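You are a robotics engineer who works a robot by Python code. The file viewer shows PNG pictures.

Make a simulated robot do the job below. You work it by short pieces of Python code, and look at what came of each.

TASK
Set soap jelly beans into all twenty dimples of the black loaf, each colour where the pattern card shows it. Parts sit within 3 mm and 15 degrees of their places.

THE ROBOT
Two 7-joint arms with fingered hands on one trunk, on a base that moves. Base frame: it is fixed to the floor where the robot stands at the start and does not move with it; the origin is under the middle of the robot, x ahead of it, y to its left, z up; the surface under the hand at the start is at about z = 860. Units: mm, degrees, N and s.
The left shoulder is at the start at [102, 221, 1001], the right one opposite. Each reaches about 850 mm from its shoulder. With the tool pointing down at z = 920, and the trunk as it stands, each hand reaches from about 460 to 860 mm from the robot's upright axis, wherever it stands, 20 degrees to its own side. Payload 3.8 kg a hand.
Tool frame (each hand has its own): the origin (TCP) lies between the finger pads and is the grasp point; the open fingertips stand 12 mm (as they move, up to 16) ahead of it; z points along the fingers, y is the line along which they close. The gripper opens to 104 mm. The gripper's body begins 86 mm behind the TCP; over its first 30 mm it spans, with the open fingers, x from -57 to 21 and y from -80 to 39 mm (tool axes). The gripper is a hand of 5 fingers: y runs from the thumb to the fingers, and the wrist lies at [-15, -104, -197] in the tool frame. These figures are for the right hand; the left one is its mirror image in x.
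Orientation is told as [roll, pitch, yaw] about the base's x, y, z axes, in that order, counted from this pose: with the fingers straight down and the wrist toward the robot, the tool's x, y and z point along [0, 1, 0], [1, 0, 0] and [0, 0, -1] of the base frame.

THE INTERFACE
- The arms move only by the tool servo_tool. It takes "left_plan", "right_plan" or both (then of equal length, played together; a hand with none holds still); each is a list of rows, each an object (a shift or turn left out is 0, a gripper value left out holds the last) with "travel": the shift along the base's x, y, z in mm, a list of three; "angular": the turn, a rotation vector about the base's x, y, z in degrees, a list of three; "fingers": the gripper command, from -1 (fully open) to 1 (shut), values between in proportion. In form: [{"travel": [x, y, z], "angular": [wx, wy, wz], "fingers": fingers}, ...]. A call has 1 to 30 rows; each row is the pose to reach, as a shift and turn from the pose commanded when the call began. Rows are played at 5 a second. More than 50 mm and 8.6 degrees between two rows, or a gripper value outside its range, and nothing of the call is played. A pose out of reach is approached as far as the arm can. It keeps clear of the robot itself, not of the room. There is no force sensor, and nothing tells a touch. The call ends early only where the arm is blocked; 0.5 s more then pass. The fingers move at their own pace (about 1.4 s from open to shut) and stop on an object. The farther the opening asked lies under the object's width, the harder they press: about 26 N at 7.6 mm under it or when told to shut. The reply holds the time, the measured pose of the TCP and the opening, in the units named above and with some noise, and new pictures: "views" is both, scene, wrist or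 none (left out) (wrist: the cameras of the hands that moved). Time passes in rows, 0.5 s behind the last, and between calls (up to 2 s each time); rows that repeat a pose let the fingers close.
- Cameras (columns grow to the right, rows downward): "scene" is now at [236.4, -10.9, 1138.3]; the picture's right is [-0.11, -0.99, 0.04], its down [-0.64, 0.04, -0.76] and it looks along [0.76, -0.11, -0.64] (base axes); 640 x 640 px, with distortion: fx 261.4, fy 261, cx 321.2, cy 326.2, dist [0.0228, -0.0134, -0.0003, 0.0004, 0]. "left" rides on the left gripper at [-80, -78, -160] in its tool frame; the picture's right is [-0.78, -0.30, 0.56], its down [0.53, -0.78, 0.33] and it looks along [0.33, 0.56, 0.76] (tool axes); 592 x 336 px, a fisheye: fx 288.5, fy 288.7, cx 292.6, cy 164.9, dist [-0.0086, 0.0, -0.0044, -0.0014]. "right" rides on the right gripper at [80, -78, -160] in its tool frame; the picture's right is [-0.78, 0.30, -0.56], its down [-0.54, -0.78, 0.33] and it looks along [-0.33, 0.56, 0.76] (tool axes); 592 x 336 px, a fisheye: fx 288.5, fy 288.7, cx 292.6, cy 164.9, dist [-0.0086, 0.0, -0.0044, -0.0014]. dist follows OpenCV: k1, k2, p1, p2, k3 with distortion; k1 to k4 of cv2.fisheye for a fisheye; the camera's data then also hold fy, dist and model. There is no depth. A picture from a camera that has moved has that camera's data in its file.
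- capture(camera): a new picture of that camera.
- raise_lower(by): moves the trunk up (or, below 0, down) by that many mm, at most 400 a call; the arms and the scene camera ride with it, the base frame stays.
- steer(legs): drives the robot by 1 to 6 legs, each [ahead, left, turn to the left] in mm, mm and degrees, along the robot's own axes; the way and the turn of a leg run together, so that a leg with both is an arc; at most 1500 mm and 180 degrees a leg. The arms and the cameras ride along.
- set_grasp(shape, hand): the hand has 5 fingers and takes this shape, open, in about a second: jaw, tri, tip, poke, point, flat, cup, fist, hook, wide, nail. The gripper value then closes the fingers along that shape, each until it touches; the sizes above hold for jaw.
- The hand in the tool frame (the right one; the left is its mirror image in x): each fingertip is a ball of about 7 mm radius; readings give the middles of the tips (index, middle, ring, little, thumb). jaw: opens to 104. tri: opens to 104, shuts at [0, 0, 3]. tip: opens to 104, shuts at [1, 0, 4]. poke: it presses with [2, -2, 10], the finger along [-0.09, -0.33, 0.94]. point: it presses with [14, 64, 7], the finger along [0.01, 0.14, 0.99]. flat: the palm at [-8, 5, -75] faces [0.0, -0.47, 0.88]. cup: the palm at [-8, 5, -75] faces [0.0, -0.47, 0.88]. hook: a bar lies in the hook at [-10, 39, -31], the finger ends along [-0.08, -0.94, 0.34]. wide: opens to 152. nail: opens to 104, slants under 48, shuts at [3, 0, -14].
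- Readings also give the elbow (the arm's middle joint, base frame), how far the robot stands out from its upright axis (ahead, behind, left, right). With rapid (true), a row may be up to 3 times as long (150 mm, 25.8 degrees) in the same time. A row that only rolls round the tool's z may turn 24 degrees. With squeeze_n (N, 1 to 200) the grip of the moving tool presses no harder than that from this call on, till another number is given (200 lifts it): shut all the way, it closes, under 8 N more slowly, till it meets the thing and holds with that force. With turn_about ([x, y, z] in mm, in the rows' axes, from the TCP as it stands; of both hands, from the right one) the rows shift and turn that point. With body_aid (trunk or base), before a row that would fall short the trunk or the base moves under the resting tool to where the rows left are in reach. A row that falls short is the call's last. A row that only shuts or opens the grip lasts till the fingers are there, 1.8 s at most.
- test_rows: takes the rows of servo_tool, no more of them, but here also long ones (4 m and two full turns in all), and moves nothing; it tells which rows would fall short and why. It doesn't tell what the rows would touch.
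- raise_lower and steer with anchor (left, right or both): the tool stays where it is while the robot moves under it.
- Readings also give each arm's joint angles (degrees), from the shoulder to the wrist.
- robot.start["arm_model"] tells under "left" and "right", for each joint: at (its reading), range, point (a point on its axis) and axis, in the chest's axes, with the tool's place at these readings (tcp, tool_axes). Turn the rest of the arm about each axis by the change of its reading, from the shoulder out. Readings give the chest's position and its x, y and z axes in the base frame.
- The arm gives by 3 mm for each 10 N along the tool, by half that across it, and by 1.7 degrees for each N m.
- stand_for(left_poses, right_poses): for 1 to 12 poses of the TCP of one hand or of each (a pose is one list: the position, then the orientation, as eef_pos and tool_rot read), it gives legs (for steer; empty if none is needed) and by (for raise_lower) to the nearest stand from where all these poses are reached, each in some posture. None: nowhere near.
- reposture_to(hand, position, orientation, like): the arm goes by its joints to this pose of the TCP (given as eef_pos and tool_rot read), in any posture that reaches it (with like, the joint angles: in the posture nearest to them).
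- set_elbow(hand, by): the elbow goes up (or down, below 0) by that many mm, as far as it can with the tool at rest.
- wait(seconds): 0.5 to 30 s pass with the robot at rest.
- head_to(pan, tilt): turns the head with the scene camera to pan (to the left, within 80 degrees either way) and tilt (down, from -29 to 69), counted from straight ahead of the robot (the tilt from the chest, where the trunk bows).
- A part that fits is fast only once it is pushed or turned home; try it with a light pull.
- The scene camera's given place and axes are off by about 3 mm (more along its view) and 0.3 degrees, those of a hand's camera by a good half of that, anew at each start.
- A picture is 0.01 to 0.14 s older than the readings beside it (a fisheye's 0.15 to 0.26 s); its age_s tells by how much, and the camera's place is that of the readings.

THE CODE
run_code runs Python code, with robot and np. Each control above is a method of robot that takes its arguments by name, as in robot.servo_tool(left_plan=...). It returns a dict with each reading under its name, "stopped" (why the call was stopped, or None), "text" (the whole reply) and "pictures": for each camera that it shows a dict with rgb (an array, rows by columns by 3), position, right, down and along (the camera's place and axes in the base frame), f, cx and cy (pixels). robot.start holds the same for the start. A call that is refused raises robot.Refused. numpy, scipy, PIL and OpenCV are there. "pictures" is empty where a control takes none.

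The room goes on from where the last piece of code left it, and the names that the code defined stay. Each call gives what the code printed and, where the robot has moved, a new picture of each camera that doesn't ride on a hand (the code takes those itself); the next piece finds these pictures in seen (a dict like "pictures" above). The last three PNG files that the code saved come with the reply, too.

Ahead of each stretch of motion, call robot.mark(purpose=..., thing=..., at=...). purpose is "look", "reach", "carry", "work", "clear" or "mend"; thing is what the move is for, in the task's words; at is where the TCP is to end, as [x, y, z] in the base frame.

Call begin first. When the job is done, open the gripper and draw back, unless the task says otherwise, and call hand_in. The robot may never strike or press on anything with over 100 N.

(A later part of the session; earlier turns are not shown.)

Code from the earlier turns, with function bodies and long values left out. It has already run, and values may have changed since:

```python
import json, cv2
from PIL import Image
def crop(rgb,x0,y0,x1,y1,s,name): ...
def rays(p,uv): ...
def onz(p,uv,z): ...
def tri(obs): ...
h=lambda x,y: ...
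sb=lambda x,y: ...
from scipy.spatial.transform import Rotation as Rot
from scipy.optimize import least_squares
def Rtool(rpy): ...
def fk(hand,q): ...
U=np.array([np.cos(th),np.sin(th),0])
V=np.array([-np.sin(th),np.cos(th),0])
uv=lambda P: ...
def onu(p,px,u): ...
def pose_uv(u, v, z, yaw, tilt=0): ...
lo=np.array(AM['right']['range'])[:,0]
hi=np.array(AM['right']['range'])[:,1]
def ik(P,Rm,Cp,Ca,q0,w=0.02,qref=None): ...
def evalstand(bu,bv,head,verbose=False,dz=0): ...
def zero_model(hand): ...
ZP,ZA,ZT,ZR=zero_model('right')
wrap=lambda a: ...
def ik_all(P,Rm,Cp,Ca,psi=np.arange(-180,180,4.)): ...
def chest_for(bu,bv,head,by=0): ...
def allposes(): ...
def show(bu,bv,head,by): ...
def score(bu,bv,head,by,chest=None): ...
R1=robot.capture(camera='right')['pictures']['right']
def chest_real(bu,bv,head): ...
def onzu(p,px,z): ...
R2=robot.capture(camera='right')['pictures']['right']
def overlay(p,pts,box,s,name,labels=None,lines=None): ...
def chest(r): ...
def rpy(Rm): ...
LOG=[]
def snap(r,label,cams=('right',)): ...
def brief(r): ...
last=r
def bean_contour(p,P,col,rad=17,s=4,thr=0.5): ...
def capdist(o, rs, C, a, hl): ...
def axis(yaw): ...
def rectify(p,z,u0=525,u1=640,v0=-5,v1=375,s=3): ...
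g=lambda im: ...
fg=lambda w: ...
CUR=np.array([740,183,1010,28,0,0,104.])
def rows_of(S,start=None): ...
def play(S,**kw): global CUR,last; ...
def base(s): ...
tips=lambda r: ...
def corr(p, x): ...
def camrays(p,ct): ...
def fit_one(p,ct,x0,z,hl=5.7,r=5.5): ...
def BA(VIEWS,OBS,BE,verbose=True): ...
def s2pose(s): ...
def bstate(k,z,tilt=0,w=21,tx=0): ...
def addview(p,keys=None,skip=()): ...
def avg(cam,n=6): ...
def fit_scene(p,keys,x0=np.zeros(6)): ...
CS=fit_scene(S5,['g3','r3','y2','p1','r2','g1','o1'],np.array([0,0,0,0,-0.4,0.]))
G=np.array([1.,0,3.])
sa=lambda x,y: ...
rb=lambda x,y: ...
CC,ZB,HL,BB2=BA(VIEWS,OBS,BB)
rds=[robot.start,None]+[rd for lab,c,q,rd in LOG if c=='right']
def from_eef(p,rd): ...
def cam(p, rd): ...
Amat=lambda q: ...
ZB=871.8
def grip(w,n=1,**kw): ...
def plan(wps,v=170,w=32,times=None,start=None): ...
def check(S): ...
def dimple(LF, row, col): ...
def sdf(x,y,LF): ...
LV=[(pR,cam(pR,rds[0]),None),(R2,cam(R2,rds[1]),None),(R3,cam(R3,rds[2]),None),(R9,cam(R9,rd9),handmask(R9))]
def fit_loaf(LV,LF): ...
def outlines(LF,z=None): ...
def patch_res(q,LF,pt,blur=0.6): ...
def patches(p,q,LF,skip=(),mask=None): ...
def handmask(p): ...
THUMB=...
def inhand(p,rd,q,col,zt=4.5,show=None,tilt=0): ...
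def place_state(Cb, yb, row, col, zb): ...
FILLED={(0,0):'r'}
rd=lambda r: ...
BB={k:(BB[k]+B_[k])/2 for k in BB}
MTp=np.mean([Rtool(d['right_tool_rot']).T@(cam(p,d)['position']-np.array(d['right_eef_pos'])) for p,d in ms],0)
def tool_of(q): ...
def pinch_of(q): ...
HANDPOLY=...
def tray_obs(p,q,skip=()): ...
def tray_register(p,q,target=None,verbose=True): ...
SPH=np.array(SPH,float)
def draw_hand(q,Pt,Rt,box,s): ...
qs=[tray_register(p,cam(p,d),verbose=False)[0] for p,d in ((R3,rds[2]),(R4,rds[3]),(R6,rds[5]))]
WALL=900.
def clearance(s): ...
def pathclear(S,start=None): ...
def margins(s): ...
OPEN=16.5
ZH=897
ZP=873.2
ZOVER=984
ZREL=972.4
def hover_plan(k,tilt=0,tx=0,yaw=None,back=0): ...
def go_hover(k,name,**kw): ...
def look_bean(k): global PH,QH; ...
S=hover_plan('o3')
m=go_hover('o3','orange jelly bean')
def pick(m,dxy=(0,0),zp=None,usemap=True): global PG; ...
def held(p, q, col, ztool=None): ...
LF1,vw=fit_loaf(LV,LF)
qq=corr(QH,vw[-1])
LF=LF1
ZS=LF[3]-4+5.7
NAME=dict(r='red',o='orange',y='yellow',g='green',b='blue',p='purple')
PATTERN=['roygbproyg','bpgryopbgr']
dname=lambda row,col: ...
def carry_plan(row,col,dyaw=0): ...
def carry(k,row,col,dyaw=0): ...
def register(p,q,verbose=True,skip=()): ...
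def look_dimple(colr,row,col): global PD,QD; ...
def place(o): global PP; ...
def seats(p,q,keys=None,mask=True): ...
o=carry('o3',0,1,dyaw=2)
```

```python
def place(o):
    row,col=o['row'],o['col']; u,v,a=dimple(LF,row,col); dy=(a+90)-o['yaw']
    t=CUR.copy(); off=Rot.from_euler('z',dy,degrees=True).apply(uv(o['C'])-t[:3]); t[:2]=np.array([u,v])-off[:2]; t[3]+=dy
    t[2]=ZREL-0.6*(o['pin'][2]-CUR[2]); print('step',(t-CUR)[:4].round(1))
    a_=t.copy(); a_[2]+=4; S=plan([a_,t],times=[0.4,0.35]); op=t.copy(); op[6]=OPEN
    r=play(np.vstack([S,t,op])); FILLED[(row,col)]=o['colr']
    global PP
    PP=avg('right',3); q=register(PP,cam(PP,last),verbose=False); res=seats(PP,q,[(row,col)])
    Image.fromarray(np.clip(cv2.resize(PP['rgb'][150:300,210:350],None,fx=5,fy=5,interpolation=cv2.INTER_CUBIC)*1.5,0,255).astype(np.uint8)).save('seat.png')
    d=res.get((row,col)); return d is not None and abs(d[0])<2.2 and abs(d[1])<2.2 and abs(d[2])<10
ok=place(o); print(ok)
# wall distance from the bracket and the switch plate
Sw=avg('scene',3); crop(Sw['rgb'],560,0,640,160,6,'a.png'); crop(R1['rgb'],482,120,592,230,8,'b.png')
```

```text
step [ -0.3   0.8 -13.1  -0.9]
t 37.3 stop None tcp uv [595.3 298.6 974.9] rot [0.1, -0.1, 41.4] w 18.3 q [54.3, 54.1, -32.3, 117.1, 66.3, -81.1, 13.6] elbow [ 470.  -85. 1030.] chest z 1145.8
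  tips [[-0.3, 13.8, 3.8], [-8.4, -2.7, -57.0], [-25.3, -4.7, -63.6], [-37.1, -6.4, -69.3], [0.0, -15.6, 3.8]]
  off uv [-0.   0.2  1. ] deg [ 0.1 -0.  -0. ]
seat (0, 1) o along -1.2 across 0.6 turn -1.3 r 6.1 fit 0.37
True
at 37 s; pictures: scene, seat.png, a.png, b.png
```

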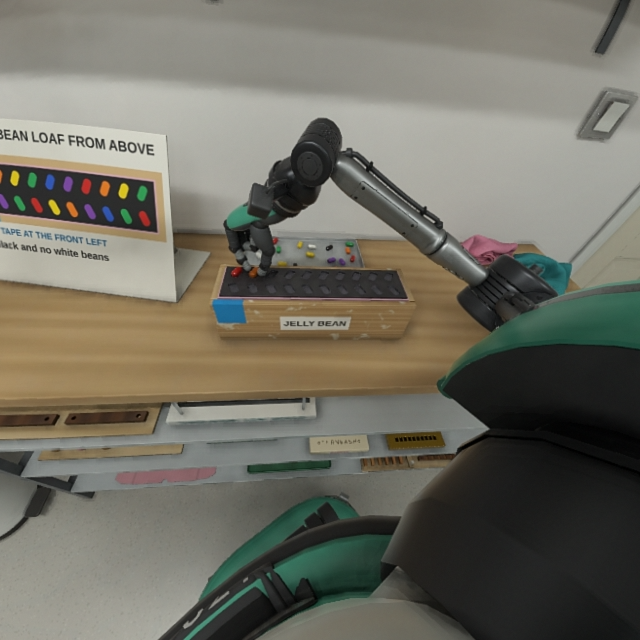

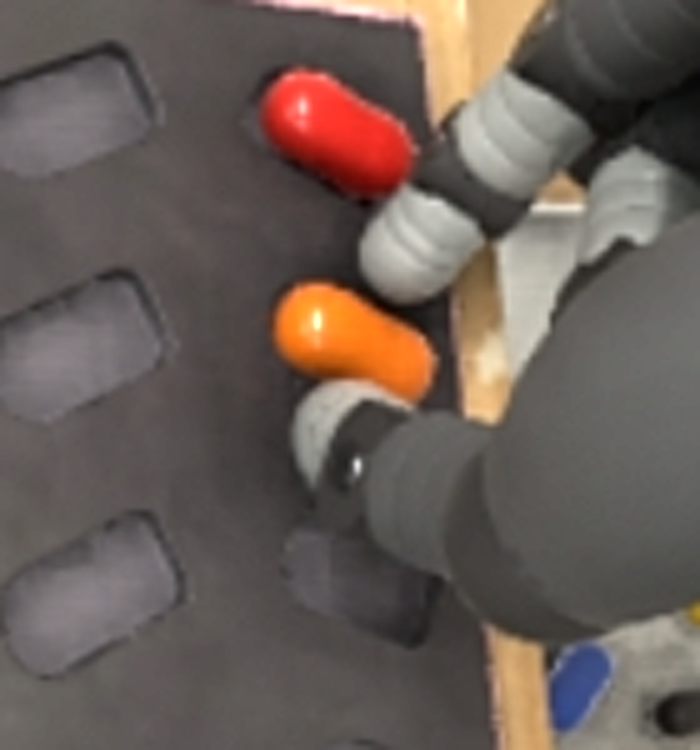

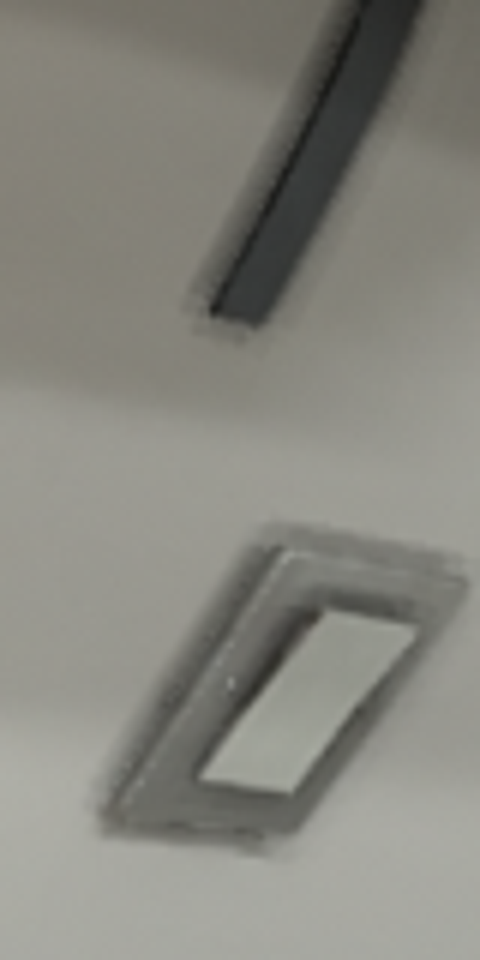

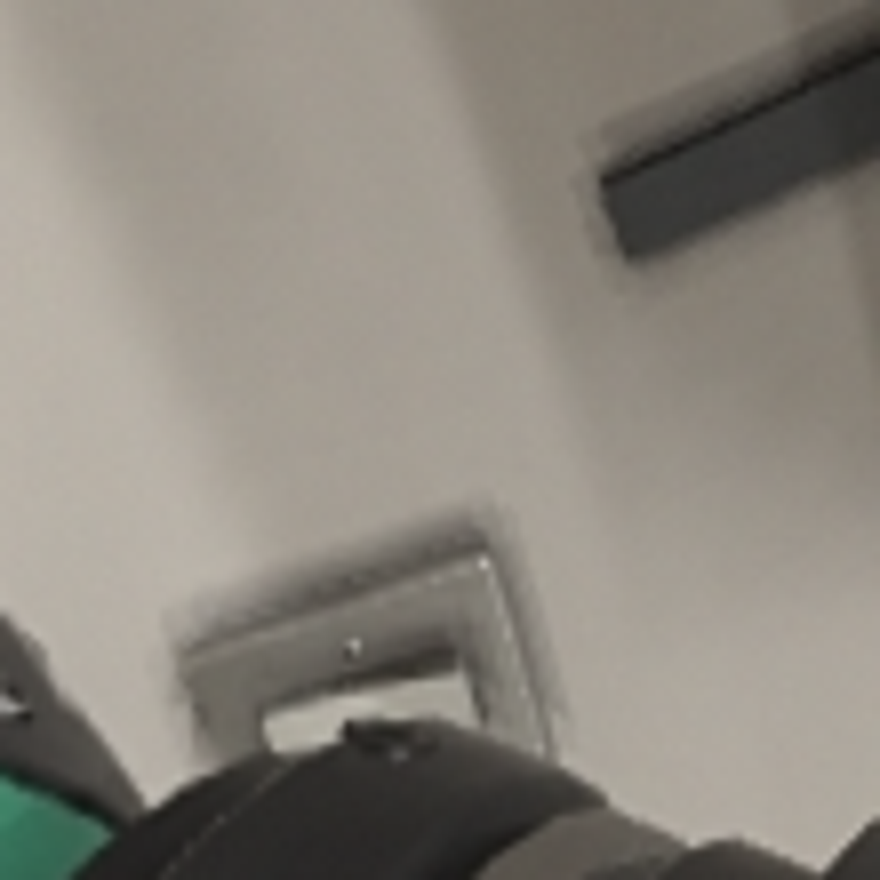

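```python
for n,a,b in (('bracket',(210,315),(602,180)),('screw',(232,682),(351,648)),('plate',(288,553),(484,563))):
    X,e=tri([(corr(Sw,CS),(560+(a[0]+.5)/6-.5,(a[1]+.5)/6-.5)),(corr(R1,CC),(482+(b[0]+.5)/8-.5,120+(b[1]+.5)/8-.5))]); print(n,uv(X).round(1),e)
m=go_hover('y3','yellow jelly bean')
def good(m): return m is not None and m['e']<0.6 and np.linalg.norm((m['X']-uv(BB[m['k']][:3]))[:2])<2 and abs(m['yaw']-CUR[3])<6
if good(m): o=pick(m)
```

```text
bracket [ 916.1 -371.5 1290.3] [0.7, 0.7]
screw [ 906.9 -457.9 1194.2] [1.3, 1.3]
plate [ 916.1 -455.  1232.7] [0.5, 0.5]
clear loaf 15 wall 102 reach (91, [37, 32, 28, 24, 21, 19])
15 rows: every row is in reach
t 40.9 stop None tcp uv [754.1 256.1 901.7] rot [-0.1, -0.2, -26.8] w 16.9 q [61.0, 42.9, -44.5, 91.0, 28.1, -91.5, 64.1] elbow [ 483.  -22. 1020.] chest z 1146.2
  tips [[0.3, 15.3, 4.1], [-9.4, -3.1, -46.7], [-24.9, -6.8, -56.4], [-35.8, -7.5, -62.0], [0.0, -15.6, 3.8]]
  off uv [0.6 0.4 1.7] deg [-0.2 -0.1 -0.2]
tray reg on 6 [-0.63  0.51 -0.02 -0.   -0.05 -0.05] {'b1': ([-0.3, -0.1], 0.4, 0.1), 'b3': ([0.0, -0.1], -1.0, 0.4), 'g2': ([-0.0, -0.1], -0.4, 0.3), 'g3': ([0.2, -0.0], -0.7, 0.2), 'g4': ([0.3, 0.2], -1.0, 0.2), 'r1': ([-0.3, -0.1], -0.4, 0.2), 'y3': ([0.1, 0.2], -1.3, 0.3)}
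bean [753.7 256.9 871.8] yaw -6.9 fit 0.29 n 38 pinch [752.7 257.1 898.6] cmd [753.6 256.7 897. ]
t 42.9 stop None tcp uv [754.5 256.  876.7] rot [-0.1, -0.2, -26.8] w 10.7 q [58.8, 42.6, -45.1, 90.0, 26.7, -88.8, 65.1] elbow [ 481.  -21. 1011.] chest z 1146.2
  tips [[0.9, 10.2, 3.4], [-9.2, -4.1, -48.9], [-25.4, -6.6, -57.0], [-35.9, -8.2, -63.9], [0.3, -12.5, 2.9]]
  off uv [0.3 0.5 1.6] deg [-0.2 -0.1 -0.2]
held: tool [ 1.2 -0.1  4.5] dyaw -0.2 fit 0.19 r 5.9
at 43 s; pictures: scene, right.png, grip.png
```

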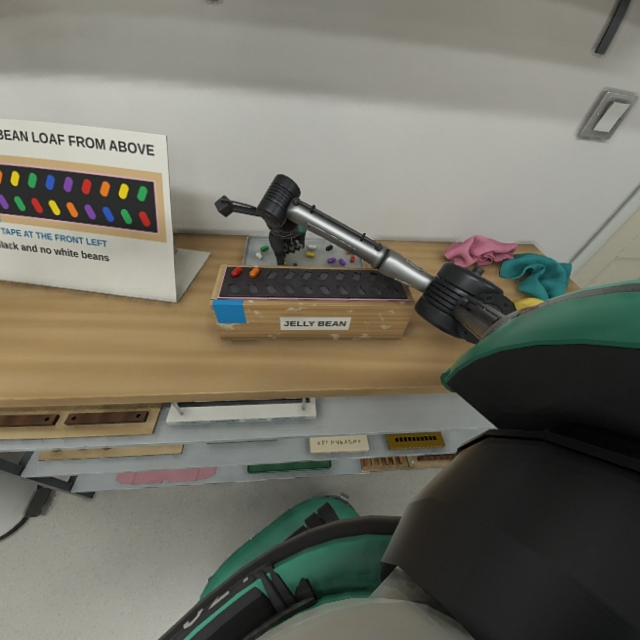

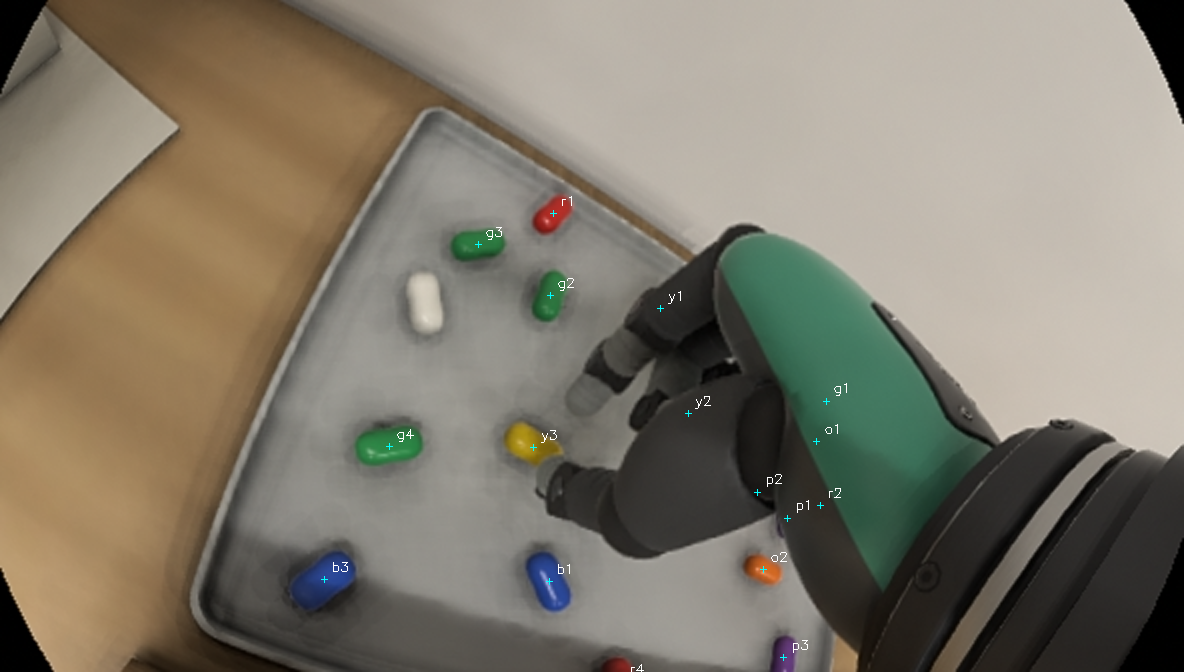

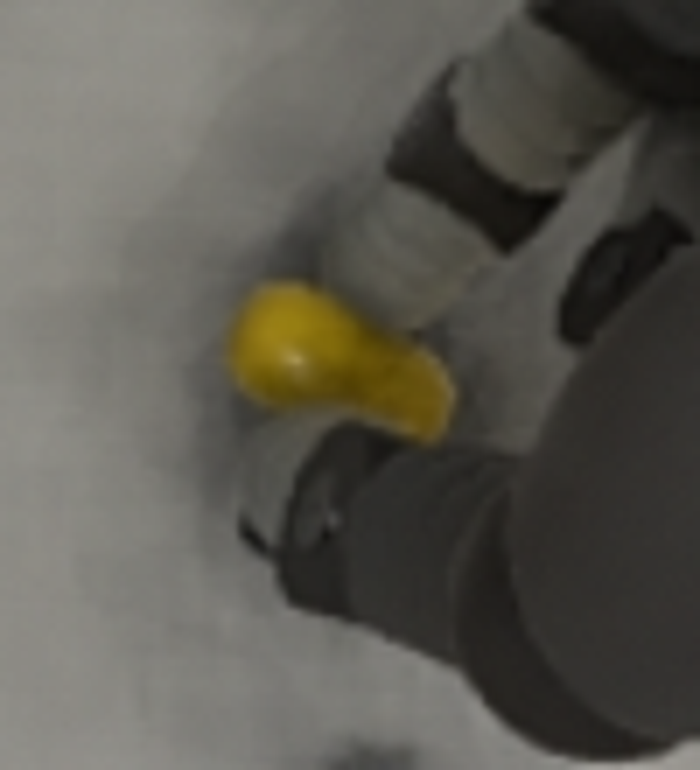

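```python
WALL=908.
Sx=corr(avg('scene',3),CS); Cp,Ca=chest(last); qn=np.array(last['right_joint angles'])
def arm_geom(q,Cp,Ca):
    p,Rr,pts=fk('right',q); P=Cp+pts@Ca.T
    ax=Ca@(Rot.from_euler('YXZ',-np.array(q[:3]),degrees=True).apply([0,-1,0])); return P[1],P[3],P[5],ax
Sh,El,Wr,ax=arm_geom(qn,Cp,Ca); print(uv(El).round(),uv(last['right_elbow']).round(),uv(ax).round(2))
e1=np.cross(ax,[0,0,1]); e1/=np.linalg.norm(e1); e2=np.cross(ax,e1); t=np.linspace(0,2*np.pi,40)
rings=[El+ax*d+50*(np.outer(np.cos(t),e1)+np.outer(np.sin(t),e2)) for d in (-45,0,45)]
box=[np.array([u*U+v*V+[0,0,963] for u,v in ((522,3),(629,3),(629,369),(522,369),(522,3))])]
overlay(Sx,[El],(330,220,560,380),5,'a.png',lines=rings+box)
for lab,c,q_,d in LOG:
    if c=='right':
        Pt=np.array(d['right_eef_pos']); r_=ik_all(Pt,Rtool(d['right_tool_rot']),*chest(d),np.arange(60,170,1.)); i=np.argmin(np.linalg.norm(r_[2]-d['right_elbow'],axis=1)); print(lab,'psi',r_[0][i],uv(d['right_elbow']).round(),d['right_joint angles'])
```

```text
[ 480.  -24. 1010.] [ 481.  -21. 1011.] [ 0.34 -0.4   0.85]
hover0 psi 121.0 [ 466. -108. 1060.] [58.8, 60.5, -27.5, 100.3, 57.8, -85.1, 24.8]
hover p2 psi 115.0 [ 450. -116. 1028.] [45.6, 60.2, -29.8, 97.7, 51.0, -70.3, 27.8]
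hover r3 psi 134.0 [ 497.    2. 1043.] [69.1, 39.2, -33.1, 48.0, 80.6, -80.7, -60.9]
hover r3 tip psi 132.0 [ 501.   -7. 1047.] [69.4, 40.4, -32.6, 51.3, 80.5, -82.4, -58.2]
over back1 psi 123.0 [ 483.  -48. 1030.] [60.5, 47.7, -36.3, 110.4, 68.2, -82.4, 6.5]
hover o3 psi 100.0 [ 412. -181. 1083.] [29.1, 77.9, -19.7, 101.0, 86.7, -57.2, -12.3]
over 0 1 psi 121.0 [ 472.  -81. 1035.] [56.1, 53.8, -31.9, 116.5, 67.9, -82.7, 12.6]
hover y3 psi 121.0 [ 483.  -22. 1020.] [61.0, 42.9, -44.5, 91.0, 28.1, -91.5, 64.1]
at 43 s; pictures: a.png
```

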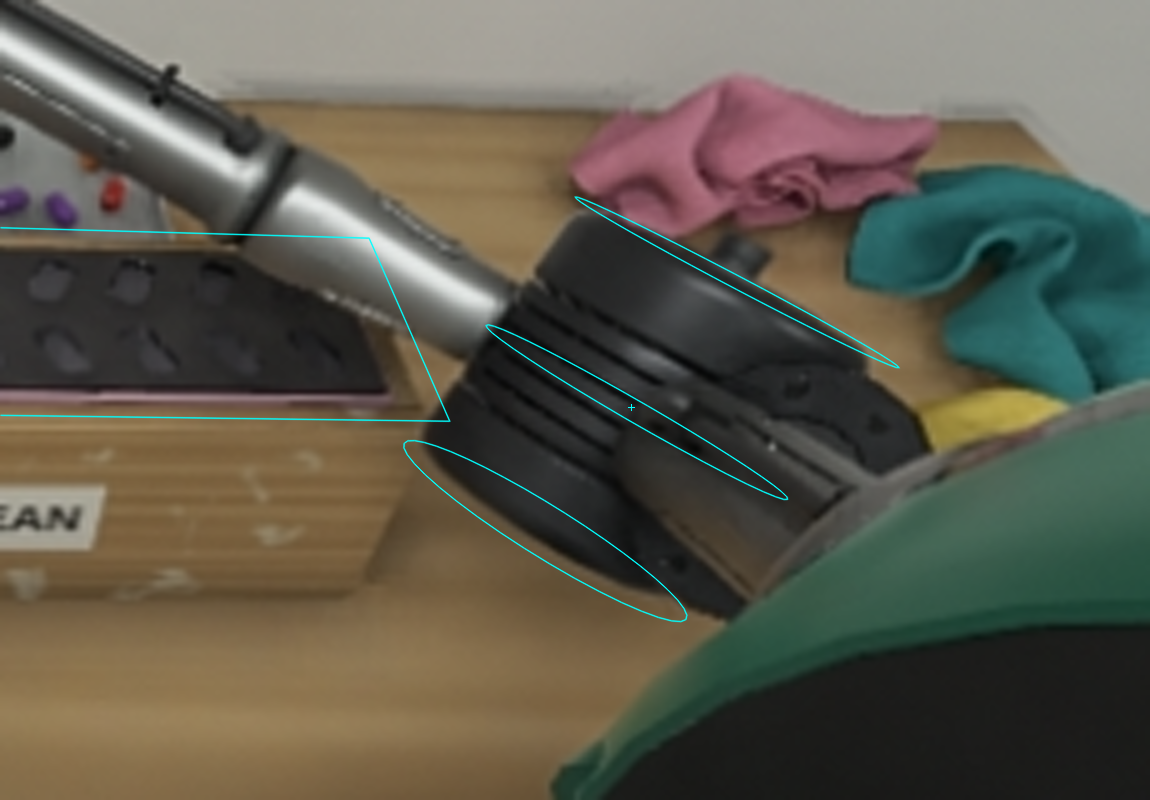

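```python
def fkfull(q):
    Rm=np.eye(3); t=np.zeros(3); P=[]; A=[]
    for i in range(7):
        P.append(Rm@ZP_[i]+t); A.append(Rm@ZA[i]); Ri=Rot.from_rotvec(ZA[i]*np.radians(q[i])).as_matrix(); t=t+Rm@(ZP_[i]-Ri@ZP_[i]); Rm=Rm@Ri
    return Rm@ZT+t,Rm@ZR,np.array(P),np.array(A)
ZP_=zero_model('right')[0]
def pinv_step(q,Pc,Rc):
    for it in range(4):
        p,Rr,P,A=fkfull(q); J=np.vstack([np.cross(A,p-P).T,A.T*200]); e=np.r_[Pc-p,200*Rot.from_matrix(Rc@Rr.T).as_rotvec()]
        q=q+np.degrees(np.linalg.pinv(J)@e)
    return q
ds=[d for lab,c,q_,d in LOG if c=='right']+[rd(last)]
for a,b in zip(ds[:-1],ds[1:]):
    q=np.array(a['right_joint angles']); p0_,r0_,_,_=fkfull(q); p1_,r1_,_,_=fkfull(np.array(b['right_joint angles'])); rv=Rot.from_matrix(r1_@r0_.T).as_rotvec()
    for t in np.linspace(0,1,31)[1:]: q=pinv_step(q,p0_+(p1_-p0_)*t,Rot.from_rotvec(rv*t).as_matrix()@r0_)
    print(q.round(),np.round(b['right_joint angles']))
```

```text
[ 46.  61. -30.  98.  51. -70.  28.] [ 46.  60. -30.  98.  51. -70.  28.]
[ 69.  39. -34.  48.  81. -80. -61.] [ 69.  39. -33.  48.  81. -81. -61.]
[ 69.  40. -33.  51.  81. -82. -58.] [ 69.  40. -33.  51.  80. -82. -58.]
[ 59.  46. -34. 110.  67. -84.   6.] [ 60.  48. -36. 110.  68. -82.   6.]
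[ 30.  78. -21. 101.  87. -57. -12.] [ 29.  78. -20. 101.  87. -57. -12.]
[ 56.  54. -32. 117.  68. -83.  13.] [ 56.  54. -32. 116.  68. -83.  13.]
[ 59.  41. -41.  91.  26. -92.  62.] [ 61.  43. -44.  91.  28. -92.  64.]
[ 59.  43. -45.  90.  27. -89.  65.] [ 59.  43. -45.  90.  27. -89.  65.]
at 43 s; pictures: none, as the robot has not moved
```

```python
def boxd(C,top=964):
    C=uv(C); return np.linalg.norm(np.maximum(np.maximum(np.array([522,3,800])-C,C-np.array([629,369,top])),0),axis=1)
def armclear(q,Cp,Ca):
    p,Rr,P,A=fkfull(q); El=Cp+Ca@P[3]; Wr=Cp+Ca@P[5]; F0=Cp+Ca@P[4]; ax=Ca@A[3]
    e1=np.cross(ax,[0,0,1]); e1/=np.linalg.norm(e1); e2=np.cross(ax,e1); t=np.linspace(0,2*np.pi,36)
    pts=np.vstack([El+ax*d+49*(np.outer(np.cos(t),e1)+np.outer(np.sin(t),e2)) for d in (-43,-20,0,20,43)])
    fa=np.array([F0+(Wr-F0)*t for t in np.linspace(-0.3,1,14)])
    return boxd(pts).min(),(boxd(fa,974)-30).min()
def simulate(S,q=None,start=None,chest_=None):
    Cp,Ca=chest_ or chest(last); q=np.array(last['right_joint angles'] if q is None else q,float); X=np.vstack([CUR if start is None else start,S]); Q=[]; cl=[]
    for a,b in zip(X[:-1],X[1:]):
        for t in (0.33,0.67,1):
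            P_,R_=s2pose(a+(b-a)*t); q=pinv_step(q,Ca.T@(P_-Cp),Ca.T@R_)
        Q.append(q); cl.append(armclear(q,Cp,Ca))
    Q=np.array(Q); return Q,np.array(cl)
def check(S,down=0):
    S2=S if not down else np.vstack([S,S[-1]-[0,0,down,0,0,0,0]])
    Q,cl=simulate(S2); mar=np.minimum(Q-lo,hi-Q).min()
    t=robot.test_rows(right_plan=rows_of(S2))['text'].split('right fingertips')[0].strip()
    print(len(S),'rows:',t,'| elbow %.0f forearm %.0f margin %.0f q2max %.0f maxstep %.0f'%(cl[:,0].min(),cl[:,1].min(),mar,Q[:,1].max(),np.abs(np.diff(Q,axis=0)).max() if len(Q)>1 else 0))
    return t.startswith('every row') and cl.min()>8
def go_hover(k,name=None,**kw):
    S=hover_plan(k,**kw); c=pathclear(S); end=S[-1].copy(); end[2]=ZP; ce=clearance(end); print(k,'clear loaf %.0f wall %.0f; at the bean %.0f %.0f'%(c[4:,0].min(),c[:,1].min(),*ce))
    if c[4:,0].min()<7 or c[:,1].min()<4 or min(ce)<4 or not check(S,ZH-ZP): print(S[:,:6].round()); print(c.round().T); return None
    robot.mark(purpose='reach',thing=name or NAME[k[0]]+' jelly bean',at=base(end))
    r=play(S); return look_bean(k)
def fine(o): return o is not None and o['e']<0.7 and abs(o['tool'][0]-1)<2.5 and np.linalg.norm(uv(o['C'])[:2]-dimple(LF,o['row'],o['col'])[:2])<4.5
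print(armclear(np.array(last['right_joint angles']),*chest(last)))
o=carry('y3',0,2)
if fine(o): print(place(o))
```

```text
(np.float64(10.804324788531092), np.float64(1.5696533304995093))
clear loaf 12 wall 109 reach (119, [25, 25, 25, 25, 25, 18])
15 rows: every row is in reach | elbow 7 forearm 2 margin 20 q2max 61 maxstep 7
[[754. 256. 875.  -6.   0.   0.]
 [754. 256. 883.  -6.   0.   0.]
 [754. 256. 894.  -6.   0.   0.]
 [745. 257. 923.  -2.   0.   0.]
 [726. 258. 966.   6.   0.   0.]
 [708. 259. 984.  14.   0.   0.]
 [693. 260. 989.  21.   0.   0.]
 [678. 261. 993.  28.   0.   0.]
 [663. 262. 996.  35.   0.   0.]
 [649. 263. 998.  41.   0.   0.]
 [636. 264. 999.  47.   0.   0.]
 [624. 264. 999.  53.   0.   0.]
 [611. 265. 994.  58.   0.   0.]
 [600. 266. 987.  63.   0.   0.]
 [595. 266. 984.  65.   0.   0.]]
[[ 46.  47.  49.  52.  56.  60.  62.  61.  59.  63.  58.  56.  51.  46.
   41.  36.  32.  29.  27.  26.  26.  26.  26.  26.  24.  21.  18.  15.
   13.  12.]
 [109. 109. 109. 109. 109. 109. 114. 119. 129. 137. 143. 150. 155. 160.
  166. 172. 178. 184. 189. 195. 201. 207. 213. 218. 225. 231. 237. 243.
  245. 248.]]
at 43 s; pictures: scene
```

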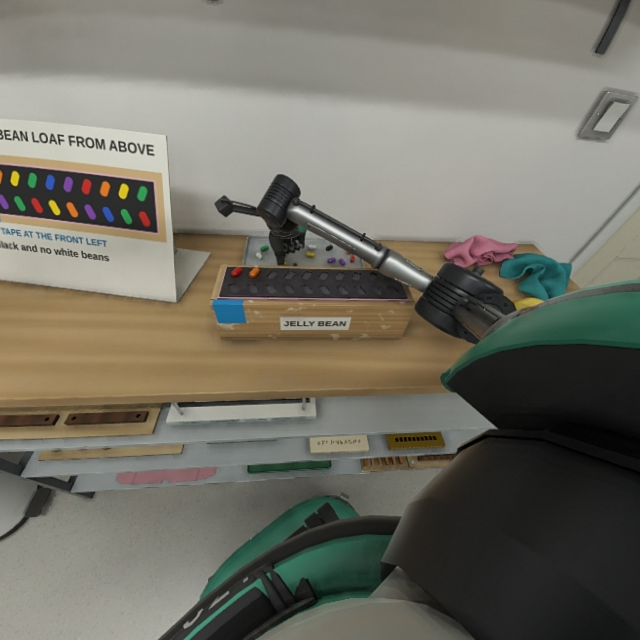

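```python
q3=qs[0]
def twopt(q,a,b):
    E=uv(onz(q,[h(*a),h(*b)],ZB)); d=E[1]-E[0]; return np.r_[(E.mean(0)[0]*U+E.mean(0)[1]*V)[:2],ZB,np.degrees(np.arctan2(d[1],d[0]))+90]
OTHER=dict(w1=twopt(q3,(385,233),(374,252)),k1=twopt(q3,(395,420),(416,404)),w2=twopt(q3,(558,388),(569,408)),k2=twopt(cam(R2,rds[1]),(589,390),(603,396)))
print({k:(uv(b[:3]).round()[:2].tolist(),round(b[3])) for k,b in OTHER.items()})
def beanclear(s,k,pool):
    Pt,Rt=s2pose(s); C=Pt+SPH[:,:3]@Rt.T; best=(99,None)
    for j,b in pool.items():
        if j==k: continue
        a=axis(b[3]); w=C-b[:3]; t=np.clip(w@a,-6,6); d=(np.linalg.norm(w-np.outer(t,a),axis=1)-SPH[:,3]-5.8).min()
        if d<best[0]: best=(round(d,1),j)
    return best
SEQ=[('g4',0,3,0),('b3',0,4,-6),('p2',0,5,0),('r2',0,6,0),('o2',0,7,0),('y2',0,8,0),('g1',0,9,0),('b2',1,0,-12),('p3',1,1,0),('g3',1,2,0),('r1',1,3,20),('y1',1,4,15),('o1',1,5,10),('p1',1,6,10),('b1',1,7,0),('g2',1,8,10),('r4',1,9,0)]
pool={**BB,**OTHER}; pool.pop('y3')
for k,row,col,tl in SEQ:
    s_=np.array(bstate(k,ZP,tl,OPEN)); print(k,uv(BB[k][:3]).round()[:2],round(BB[k][3]),'bean',beanclear(s_,k,pool),'loaf, wall',np.round(clearance(s_))); pool.pop(k)
def simjob(dpsi,dz,SEQ,verbose=False):
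    global CUR
    keep=CUR.copy(); Cp,Ca=chest(last)
    if dz:
        Ca=Ca@Rot.from_euler('y',-dz*10.4/133,degrees=True).as_matrix(); Cp=Cp+[-0.39*dz*0.985,-0.39*dz*0.17,dz]
    P_,R_=s2pose(CUR); q=ik_all(P_,R_,Cp,Ca,np.array([121.+dpsi]))[1][0][0][0]; res=[]
    try:
        for k,row,col,tl in [('y3',0,2,0)]+SEQ:
            parts=[]
            for part in ('hover','carry'):
                if part=='hover':
                    if k=='y3': continue
                    S=hover_plan(k,tl); S=np.vstack([S,S[-1]-[0,0,24,0,0,0,0]])
                else: S=carry_plan(row,col); S=np.vstack([S,S[-1]-[0,0,12,0,0,0,0]])
                Q,cl=simulate(S,q,chest_=(Cp,Ca)); st=np.abs(np.diff(np.vstack([q,Q]),axis=0)).max(); q=Q[-1]; CUR=S[-1].copy()
                res.append((k,part,cl[:,0].min(),cl[:,1].min(),np.minimum(Q-lo,hi-Q).min(),Q[:,1].max(),st,Q[:,3].min()))
                if verbose: print(k,part,np.round(res[-1][2:]),q.round())
    finally: CUR=keep
    A=np.array([r[2:] for r in res]); f=lambda i,fn:'%.0f(%s)'%(A[fn(A[:,i]),i],res[fn(A[:,i])][0])
    print(dpsi,dz,'elbow',f(0,np.argmin),'forearm',f(1,np.argmin),'margin',f(2,np.argmin),'q2',f(3,np.argmax),'step',f(4,np.argmax),'q4',f(5,np.argmin))
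for dpsi,dz in ((0,0),(-8,0),(-14,0),(0,30),(-6,25)): simjob(dpsi,dz,SEQ)
```

```text
{'w1': ([787.0, 316.0], -58), 'k1': ([746.0, 223.0], 94), 'w2': ([839.0, 177.0], -6), 'k2': ([836.0, 130.0], 41)}
g4 [731. 309.] 34 bean (np.float64(16.8), 'b3') loaf, wall [ 44. 116.]
b3 [681. 315.] 56 bean (np.float64(45.5), 'w1') loaf, wall [ 21. 154.]
p2 [778. 129.] 25 bean (np.float64(7.3), 'o2') loaf, wall [57. 73.]
r2 [787.  71.] 73 bean (np.float64(9.0), 'p1') loaf, wall [65. 57.]
o2 [739. 116.] -6 bean (np.float64(6.3), 'p1') loaf, wall [ 35. 124.]
y2 [800. 184.] -20 bean (np.float64(6.5), 'w2') loaf, wall [78. 65.]
g1 [857.  69.] -14 bean (np.float64(-2.6), 'o1') loaf, wall [116.   7.]
b2 [671. 128.] 51 bean (np.float64(25.3), 'p3') loaf, wall [ 13. 159.]
p3 [696.  89.] 94 bean (np.float64(38.6), 'p1') loaf, wall [ 45. 140.]
g3 [823. 306.] 41 bean (np.float64(13.7), 'g2') loaf, wall [77. 22.]
r1 [860. 280.] 71 bean (np.float64(11.4), 'g2') loaf, wall [49.  4.]
y1 [846. 211.] 76 bean (np.float64(-1.0), 'w2') loaf, wall [56. 15.]
o1 [825.  79.] 97 bean (np.float64(20.5), 'k2') loaf, wall [83. 38.]
p1 [771. 101.] 112 bean (np.float64(48.7), 'k2') loaf, wall [65. 68.]
b1 [706. 236.] 131 bean (np.float64(9.4), 'k1') loaf, wall [42. 73.]
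g2 [819. 269.] 90 bean (np.float64(22.9), 'w1') loaf, wall [67. 43.]
r4 [674. 192.] 127 bean (np.float64(41.9), 'k1') loaf, wall [ 11. 111.]
0 0 elbow 7(y3) forearm 2(g4) margin -4(g2) q2 151(y2) step 33(b1) q4 41(o1)
-8 0 elbow 16(y2) forearm 16(y2) margin 4(r4) q2 118(g1) step 36(r4) q4 41(o1)
-14 0 elbow 32(g2) forearm 38(y2) margin 10(b1) q2 116(g1) step 19(r4) q4 41(o1)
0 30 elbow 30(y3) forearm 23(y3) margin 3(y2) q2 144(y2) step 30(r4) q4 29(o1)
-6 25 elbow 31(y2) forearm 28(y2) margin 8(b1) q2 117(g1) step 29(r4) q4 31(o1)
at 43 s; pictures: none, as the robot has not moved
```

```python
simjob(-14,0,SEQ,True)
P_,R_=s2pose(CUR); print(ik_all(P_,R_,*chest(last),np.array([121.,107.]))[2][:,2])
```

```text
y3 carry [44. 46. 25. 71.  7. 90.] [ 69.  71. -52. 119.  80. -67.  11.]
g4 hover [45. 44. 25. 71.  7. 90.] [ 69.  50. -61.  90.  51. -64.  35.]
g4 carry [46. 46. 23. 78.  8. 91.] [ 67.  78. -51. 121.  85. -64.   7.]
b3 hover [57. 45. 23. 78. 10. 94.] [ 65.  55. -57.  94.  73. -58.   9.]
b3 carry [57. 47. 25. 85.  9. 94.] [ 63.  85. -48. 119.  97. -60.  -1.]
p2 hover [145.  71.  25.  86.   7.  92.] [ 60.  73. -54.  92.  64. -55.  27.]
p2 carry [146.  74.  20.  93.   6.  92.] [ 63.  93. -50. 124.  96. -56.  -4.]
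r2 hover [125. 103.  20.  93.  11.  64.] [ 62.  68. -50.  64. 106. -68. -57.]
r2 carry [126. 105.  20. 100.  12.  65.] [ 62. 100. -51. 124. 103. -53. -11.]
o2 hover [149.  70.  20. 100.  11. 106.] [ 55.  74. -51. 106.  44. -75.  70.]
o2 carry [149.  72.  20. 106.   9. 106.] [ 64. 106. -54. 124. 110. -51. -19.]
y2 hover [ 40.  38.  20. 106.  14.  82.] [ 66.  50. -53.  82.  33. -87.  74.]
y2 carry [ 41.  40.  21. 112.  11.  82.] [ 65. 112. -58. 123. 116. -50. -27.]
g1 hover [ 77.  56.  21. 112.  12.  73.] [ 60.  59. -44.  73.  39. -72.  54.]
g1 carry [ 78.  58.  23. 116.  11.  73.] [ 66. 116. -61. 121. 122. -50. -35.]
b2 hover [223.  64.  23. 116.  10. 103.] [ 52.  88. -54. 103. 106. -44. -12.]
b2 carry [51. 65. 24. 89. 12. 89.] [ 74.  45. -52.  89. 106. -90. -38.]
p3 hover [53. 68. 24. 79.  7. 81.] [ 52.  78. -47.  83. 115. -71. -68.]
p3 carry [81. 84. 27. 78.  7. 82.] [ 69.  56. -49. 104. 103. -82. -41.]
g3 hover [37. 46. 32. 57.  9. 59.] [ 75.  39. -58.  59.  63. -58.   4.]
g3 carry [38. 48. 32. 62.  9. 60.] [ 67.  62. -47. 107. 106. -81. -44.]
r1 hover [34. 43. 32. 62. 11. 54.] [ 74.  39. -55.  54.  70. -53. -41.]
r1 carry [35. 44. 19. 83. 11. 54.] [ 60.  83. -45. 125. 105. -59. -54.]
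y1 hover [51. 49. 19. 83. 13. 58.] [ 70.  48. -50.  58.  82. -59. -52.]
y1 carry [52. 51. 21. 87. 11. 58.] [ 58.  87. -43. 123. 113. -62. -58.]
o1 hover [83. 84. 21. 87. 17. 41.] [ 72.  54. -45.  41. 100. -81. -91.]
o1 carry [84. 85. 24. 91. 14. 41.] [ 56.  91. -42. 120. 120. -66. -63.]
p1 hover [87. 80. 24. 91. 12. 57.] [ 64.  59. -44.  57. 105. -85. -95.]
p1 carry [88. 82. 23. 99. 11. 57.] [ 55.  99. -44. 121. 127. -65. -71.]
b1 hover [34. 42. 11. 99. 18. 52.] [ 73.  40. -50.  52.  98. -98. -92.]
b1 carry [35. 43. 10. 96. 14. 53.] [ 52.  96. -41. 113. 130. -76. -70.]
g2 hover [32. 42. 31. 96. 13. 46.] [ 74.  37. -47.  46.  85. -70. -67.]
g2 carry [ 34.  44.  25. 112.  12.  46.] [ 53. 112. -49. 119. 139. -64. -87.]
r4 hover [ 49.  41.  12. 112.  19.  72.] [ 60.  52. -41.  72. 101. -95. -83.]
r4 carry [ 50.  42.  10. 110.  14.  72.] [ 47. 109. -44. 111. 140. -75. -85.]
-14 0 elbow 32(g2) forearm 38(y2) margin 10(b1) q2 116(g1) step 19(r4) q4 41(o1)
[1009.32334443 1052.75587839]
at 43 s; pictures: none, as the robot has not moved
```

```python
robot.mark(purpose='carry',thing='yellow jelly bean to back row dimple 3 (elbow clear of the loaf)',at=base([*dimple(LF,0,2)[:2],ZREL,65,0,0,0]))
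r=robot.set_elbow(hand='right',by=43); brief(r); last=r
PG=avg('right',2); o=held(PG,cam(PG,last),'y')
if o is not None and o['e']<0.7:
    o=carry('y3',0,2)
    if fine(o): print(place(o))
```

```text
t 43.8 stop None tcp uv [754.7 255.7 876.7] rot [-0.1, -0.2, -26.8] w 10.7 q [70.2, 48.6, -62.2, 90.0, 36.1, -84.2, 72.7] elbow [ 495.  -39. 1051.] chest z 1145.8
  tips [[0.9, 10.2, 3.4], [-7.9, -2.5, -55.9], [-25.1, -5.7, -63.1], [-35.3, -7.3, -68.5], [0.9, -12.3, 2.0]]
held: tool [1.1 0.1 4.5] dyaw 0.1 fit 0.22 r 6.0
clear loaf 12 wall 109 reach (119, [25, 25, 25, 25, 25, 18])
15 rows: every row is in reach | elbow 42 forearm 44 margin 25 q2max 70 maxstep 7
t 47.2 stop None tcp uv [595.9 266.5 988.6] rot [-0.3, 0.1, 44.2] w 10.7 q [68.5, 69.5, -48.7, 118.9, 80.1, -69.9, 11.1] elbow [ 462. -133. 1096.] chest z 1146.5
  tips [[0.9, 10.2, 3.4], [-7.9, -2.3, -57.1], [-24.6, -4.7, -63.9], [-37.1, -5.0, -69.1], [0.9, -12.3, 2.0]]
  off uv [0.1 0.8 1.6] deg [-0.3 -0.1 -0.1]
registered on 7 dimples [ 0.69 -0.96 -0.7   0.03  0.07  0.09]
held: tool [1.6 0.5 4.5] dyaw 1.0 fit 0.29 r 6.0
bean [595.2 267.1 985.1] yaw 66.3 dimple [594.9 266.1  65.3] pinch [595.6 266.4 986.6] cmd [594.9 266.1 984. ]
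step [ -0.3  -0.9 -13.2  -1. ]
t 48.9 stop None tcp uv [594.9 265.2 976.5] rot [-0.1, 0.1, 43.3] w 13.5 q [69.5, 70.9, -51.9, 119.6, 79.2, -67.4, 12.4] elbow [ 459. -136. 1101.] chest z 1145.2
  tips [[1.1, 12.7, 3.2], [-7.9, -2.3, -57.1], [-24.6, -4.7, -63.9], [-37.1, -5.0, -69.1], [0.6, -14.4, 3.0]]
  off uv [-0.6  0.4  2.7] deg [-0.1  0.   0. ]
seat (0, 2) y along 0.8 across 0.7 turn 0.9 r 6.2 fit 2.44
True
at 49 s; pictures: scene, right.png, seat.png
```

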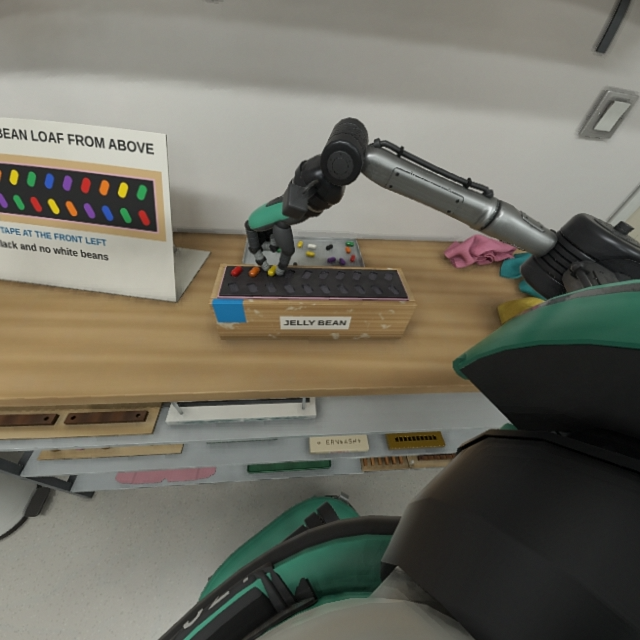

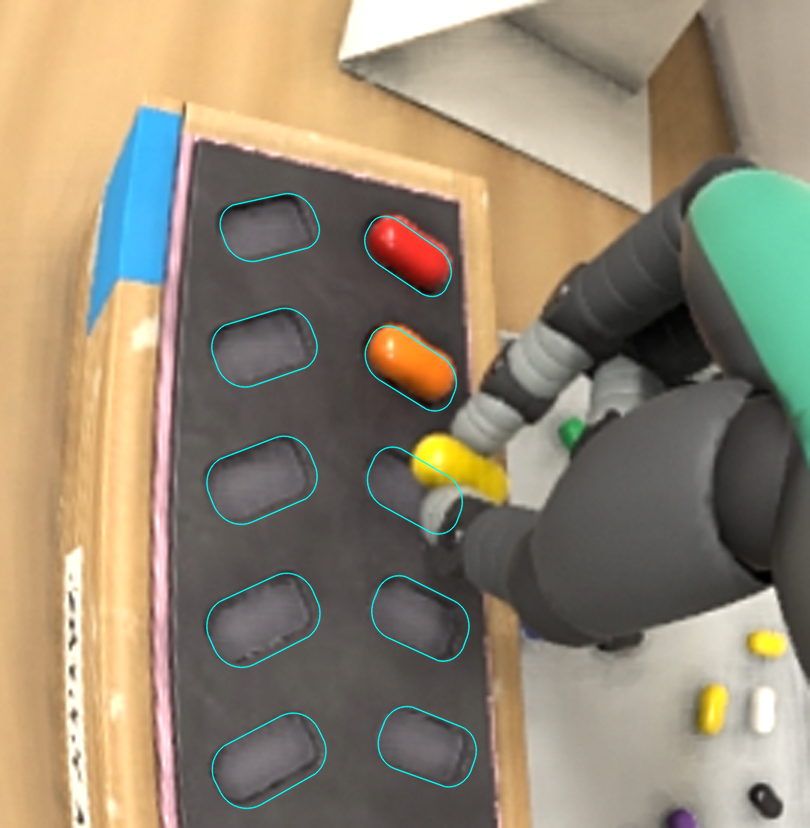

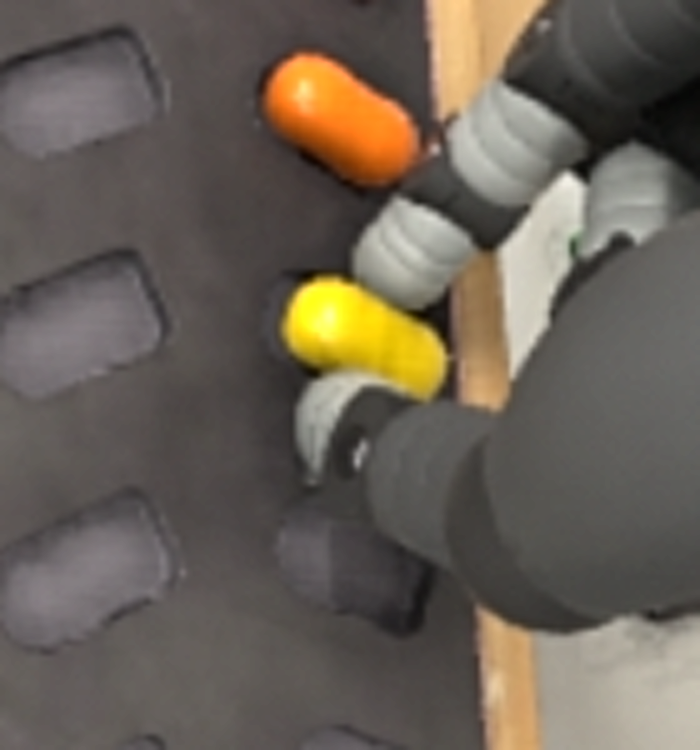

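```python
PP=avg('right',3); q=register(PP,cam(PP,last)); print(pinch_of(q).round(1),CUR.round(1)); res=seats(PP,q)
Image.fromarray(np.clip(cv2.resize(PP['rgb'][150:300,210:350],None,fx=5,fy=5,interpolation=cv2.INTER_CUBIC)*1.5,0,255).astype(np.uint8)).save('seat.png')
Sx=avg('scene',3); crop(Sx['rgb'],220,240,300,300,12,'a.png')
```

```text
registered on 5 dimples [-0.22 -0.5  -0.67  0.02 -0.02  0.04]
[593.9 265.2 972.6] [594.6 265.2 970.8  64.3   0.    0.   16.5]
seat (0, 0) r along -0.3 across 0.7 turn -1.0 r 5.9 fit 0.18
seat (0, 1) o along -1.4 across 1.0 turn -1.0 r 6.0 fit 0.22
seat (0, 2) y along 0.8 across 0.7 turn 0.9 r 6.1 fit 2.43
at 49 s; pictures: seat.png, a.png
```

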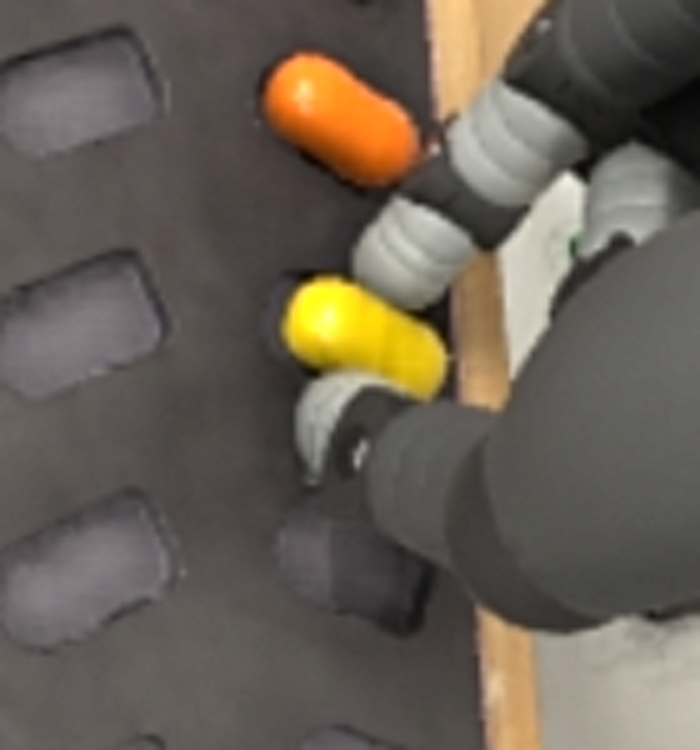

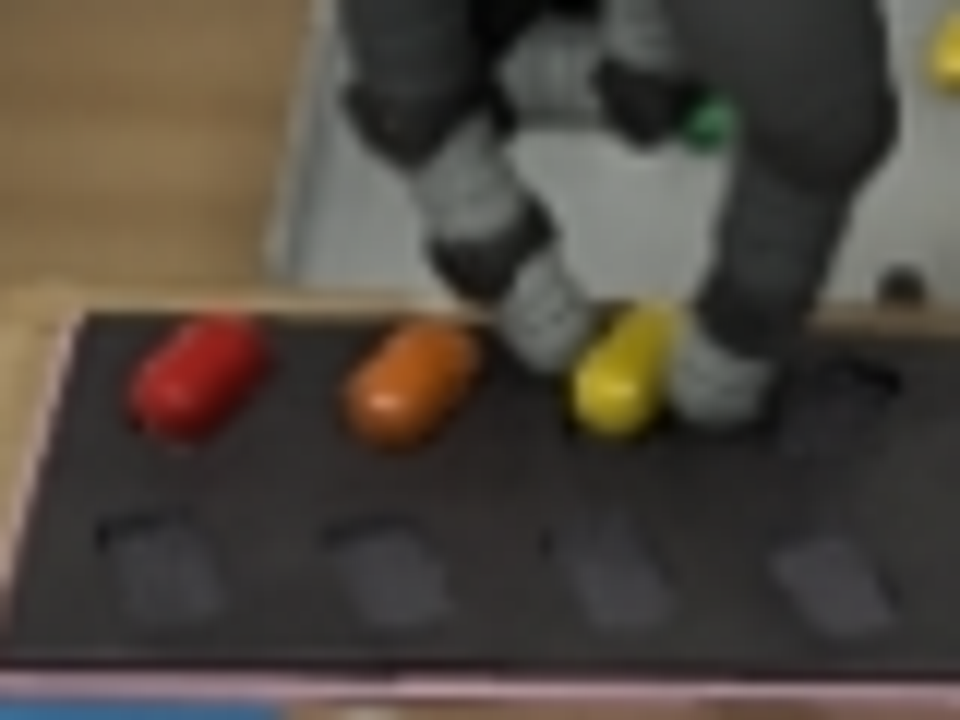

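```python
def place(o):
    row,col=o['row'],o['col']; u,v,a=dimple(LF,row,col); dy=(a+90)-o['yaw']
    t=CUR.copy(); off=Rot.from_euler('z',dy,degrees=True).apply(uv(o['C'])-t[:3]); t[:2]=np.array([u,v])-off[:2]; t[3]+=dy
    t[2]=ZREL-0.5*(o['pin'][2]-CUR[2]); print('step',(t-CUR)[:4].round(1))
    a_=t.copy(); a_[2]+=4; S=plan([a_,t],times=[0.4,0.35]); op=t.copy(); op[6]=OPEN
    r=play(np.vstack([S,t,op,op])); FILLED[(row,col)]=o['colr']
    global PP
    PP=avg('right',3); q=register(PP,cam(PP,last),verbose=False); res=seats(PP,q,[(row,col-1),(row,col)])
    Image.fromarray(np.clip(cv2.resize(PP['rgb'][150:300,210:350],None,fx=5,fy=5,interpolation=cv2.INTER_CUBIC)*1.5,0,255).astype(np.uint8)).save('seat.png')
    d=res.get((row,col)); return d is not None and abs(d[0])<2.2 and abs(d[1])<2.2 and abs(d[2])<10
def cycle(k,row,col,dxy=(0,0),**kw):
    global m,o
    m=go_hover(k,**kw)
    if not good(m): print('STOP at hover'); return False
    o=pick(m,dxy)
    if o is None or o['e']>0.7 or abs(o['tool'][0]-1)>2.5: print('STOP after grip'); return False
    o=carry(k,row,col,dyaw=o['yaw']-CUR[3])
    if not fine(o): print('STOP over dimple'); return False
    return place(o)
print(cycle('g4',0,3))
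```

```text
g4 clear loaf 18 wall 116; at the bean 44 116
10 rows: every row is in reach | elbow 45 forearm 45 margin 24 q2max 71 maxstep 7
t 51.3 stop None tcp uv [731.3 307.9 901. ] rot [-0.1, 0.0, 13.0] w 17.8 q [71.0, 50.8, -59.6, 91.6, 52.9, -67.2, 34.3] elbow [ 491.  -50. 1057.] chest z 1145.4
  tips [[-0.6, 14.5, 3.2], [-9.0, -4.1, -46.7], [-24.2, -6.5, -55.5], [-36.4, -7.6, -62.0], [-0.2, -15.8, 2.2]]
  off uv [-0.5  0.1  1. ] deg [-0.1 -0.   0.1]
tray reg on 2 [ 0.7   0.29 -0.51 -0.03  0.04 -0.04] {'b1': ([-0.3, 0.3], 0.4, 0.2), 'b3': ([0.4, -0.2], -0.1, 0.6), 'g4': ([-0.3, 0.0], -0.9, 0.2)}
bean [731.  308.7 871.8] yaw 33.1 fit 0.23 n 39 pinch [730.6 308.2 898.4] cmd [731.2 308.6 897. ]
t 53.5 stop None tcp uv [731.  309.  877.2] rot [-0.1, 0.0, 13.0] w 7.8 q [68.7, 50.4, -60.2, 90.6, 51.2, -64.5, 34.7] elbow [ 491.  -47. 1053.] chest z 1145.4
  tips [[0.8, 10.8, 3.9], [-8.5, -2.8, -50.3], [-25.0, -6.7, -58.6], [-36.2, -8.6, -65.6], [-0.3, -11.9, 2.9]]
  off uv [-1.1  0.8  2. ] deg [-0.1 -0.   0.1]
held: tool [1.3 0.1 4.5] dyaw -1.6 fit 0.20 r 5.7
clear loaf 12 wall 116 reach (120, [24, 24, 24, 24, 24, 18])
11 rows: every row is in reach | elbow 44 forearm 44 margin 23 q2max 78 maxstep 8
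t 56.1 stop None tcp uv [595.5 234.3 989.1] rot [-0.2, -0.1, 45.8] w 6.3 q [67.4, 77.4, -48.3, 120.7, 86.7, -65.9, 5.2] elbow [ 439. -162. 1109.] chest z 1145.6
  tips [[0.8, 10.8, 3.9], [-8.7, -3.4, -56.4], [-24.5, -5.7, -63.6], [-36.1, -6.5, -69.5], [-0.3, -11.9, 2.9]]
  off uv [-0.4  0.4  2.1] deg [-0.1 -0.2 -0.1]
registered on 8 dimples [ 0.13 -0.54 -1.07 -0.04  0.05  0.18]
held: tool [ 2.1 -0.2  4.5] dyaw 0.4 fit 0.21 r 5.7
bean [594.  234.7 984.5] yaw 67.2 dimple [595.  234.2  65.3] pinch [595.  234.4 986. ] cmd [595.  234.2 984. ]
step [  1.1  -0.5 -12.6  -2. ]
t 58.6 stop None tcp uv [595.  233.8 977.4] rot [-0.1, -0.1, 43.9] w 16.3 q [66.1, 77.8, -49.1, 121.3, 84.3, -64.3, 7.6] elbow [ 440. -168. 1110.] chest z 1145.6
  tips [[0.0, 16.2, 4.0], [-7.8, -3.0, -50.5], [-24.7, -7.4, -58.8], [-35.8, -7.5, -63.5], [0.3, -17.3, 3.3]]
  off uv [-1.9  0.5  3. ] deg [-0.  -0.1 -0. ]
seat (0, 2) y along -1.2 across -0.6 turn 1.4 r 5.9 fit 0.20
seat (0, 3) g along -0.8 across -0.5 turn -1.5 r 5.8 fit 0.29
True
at 59 s; pictures: scene, grip.png, right.png, seat.png
```

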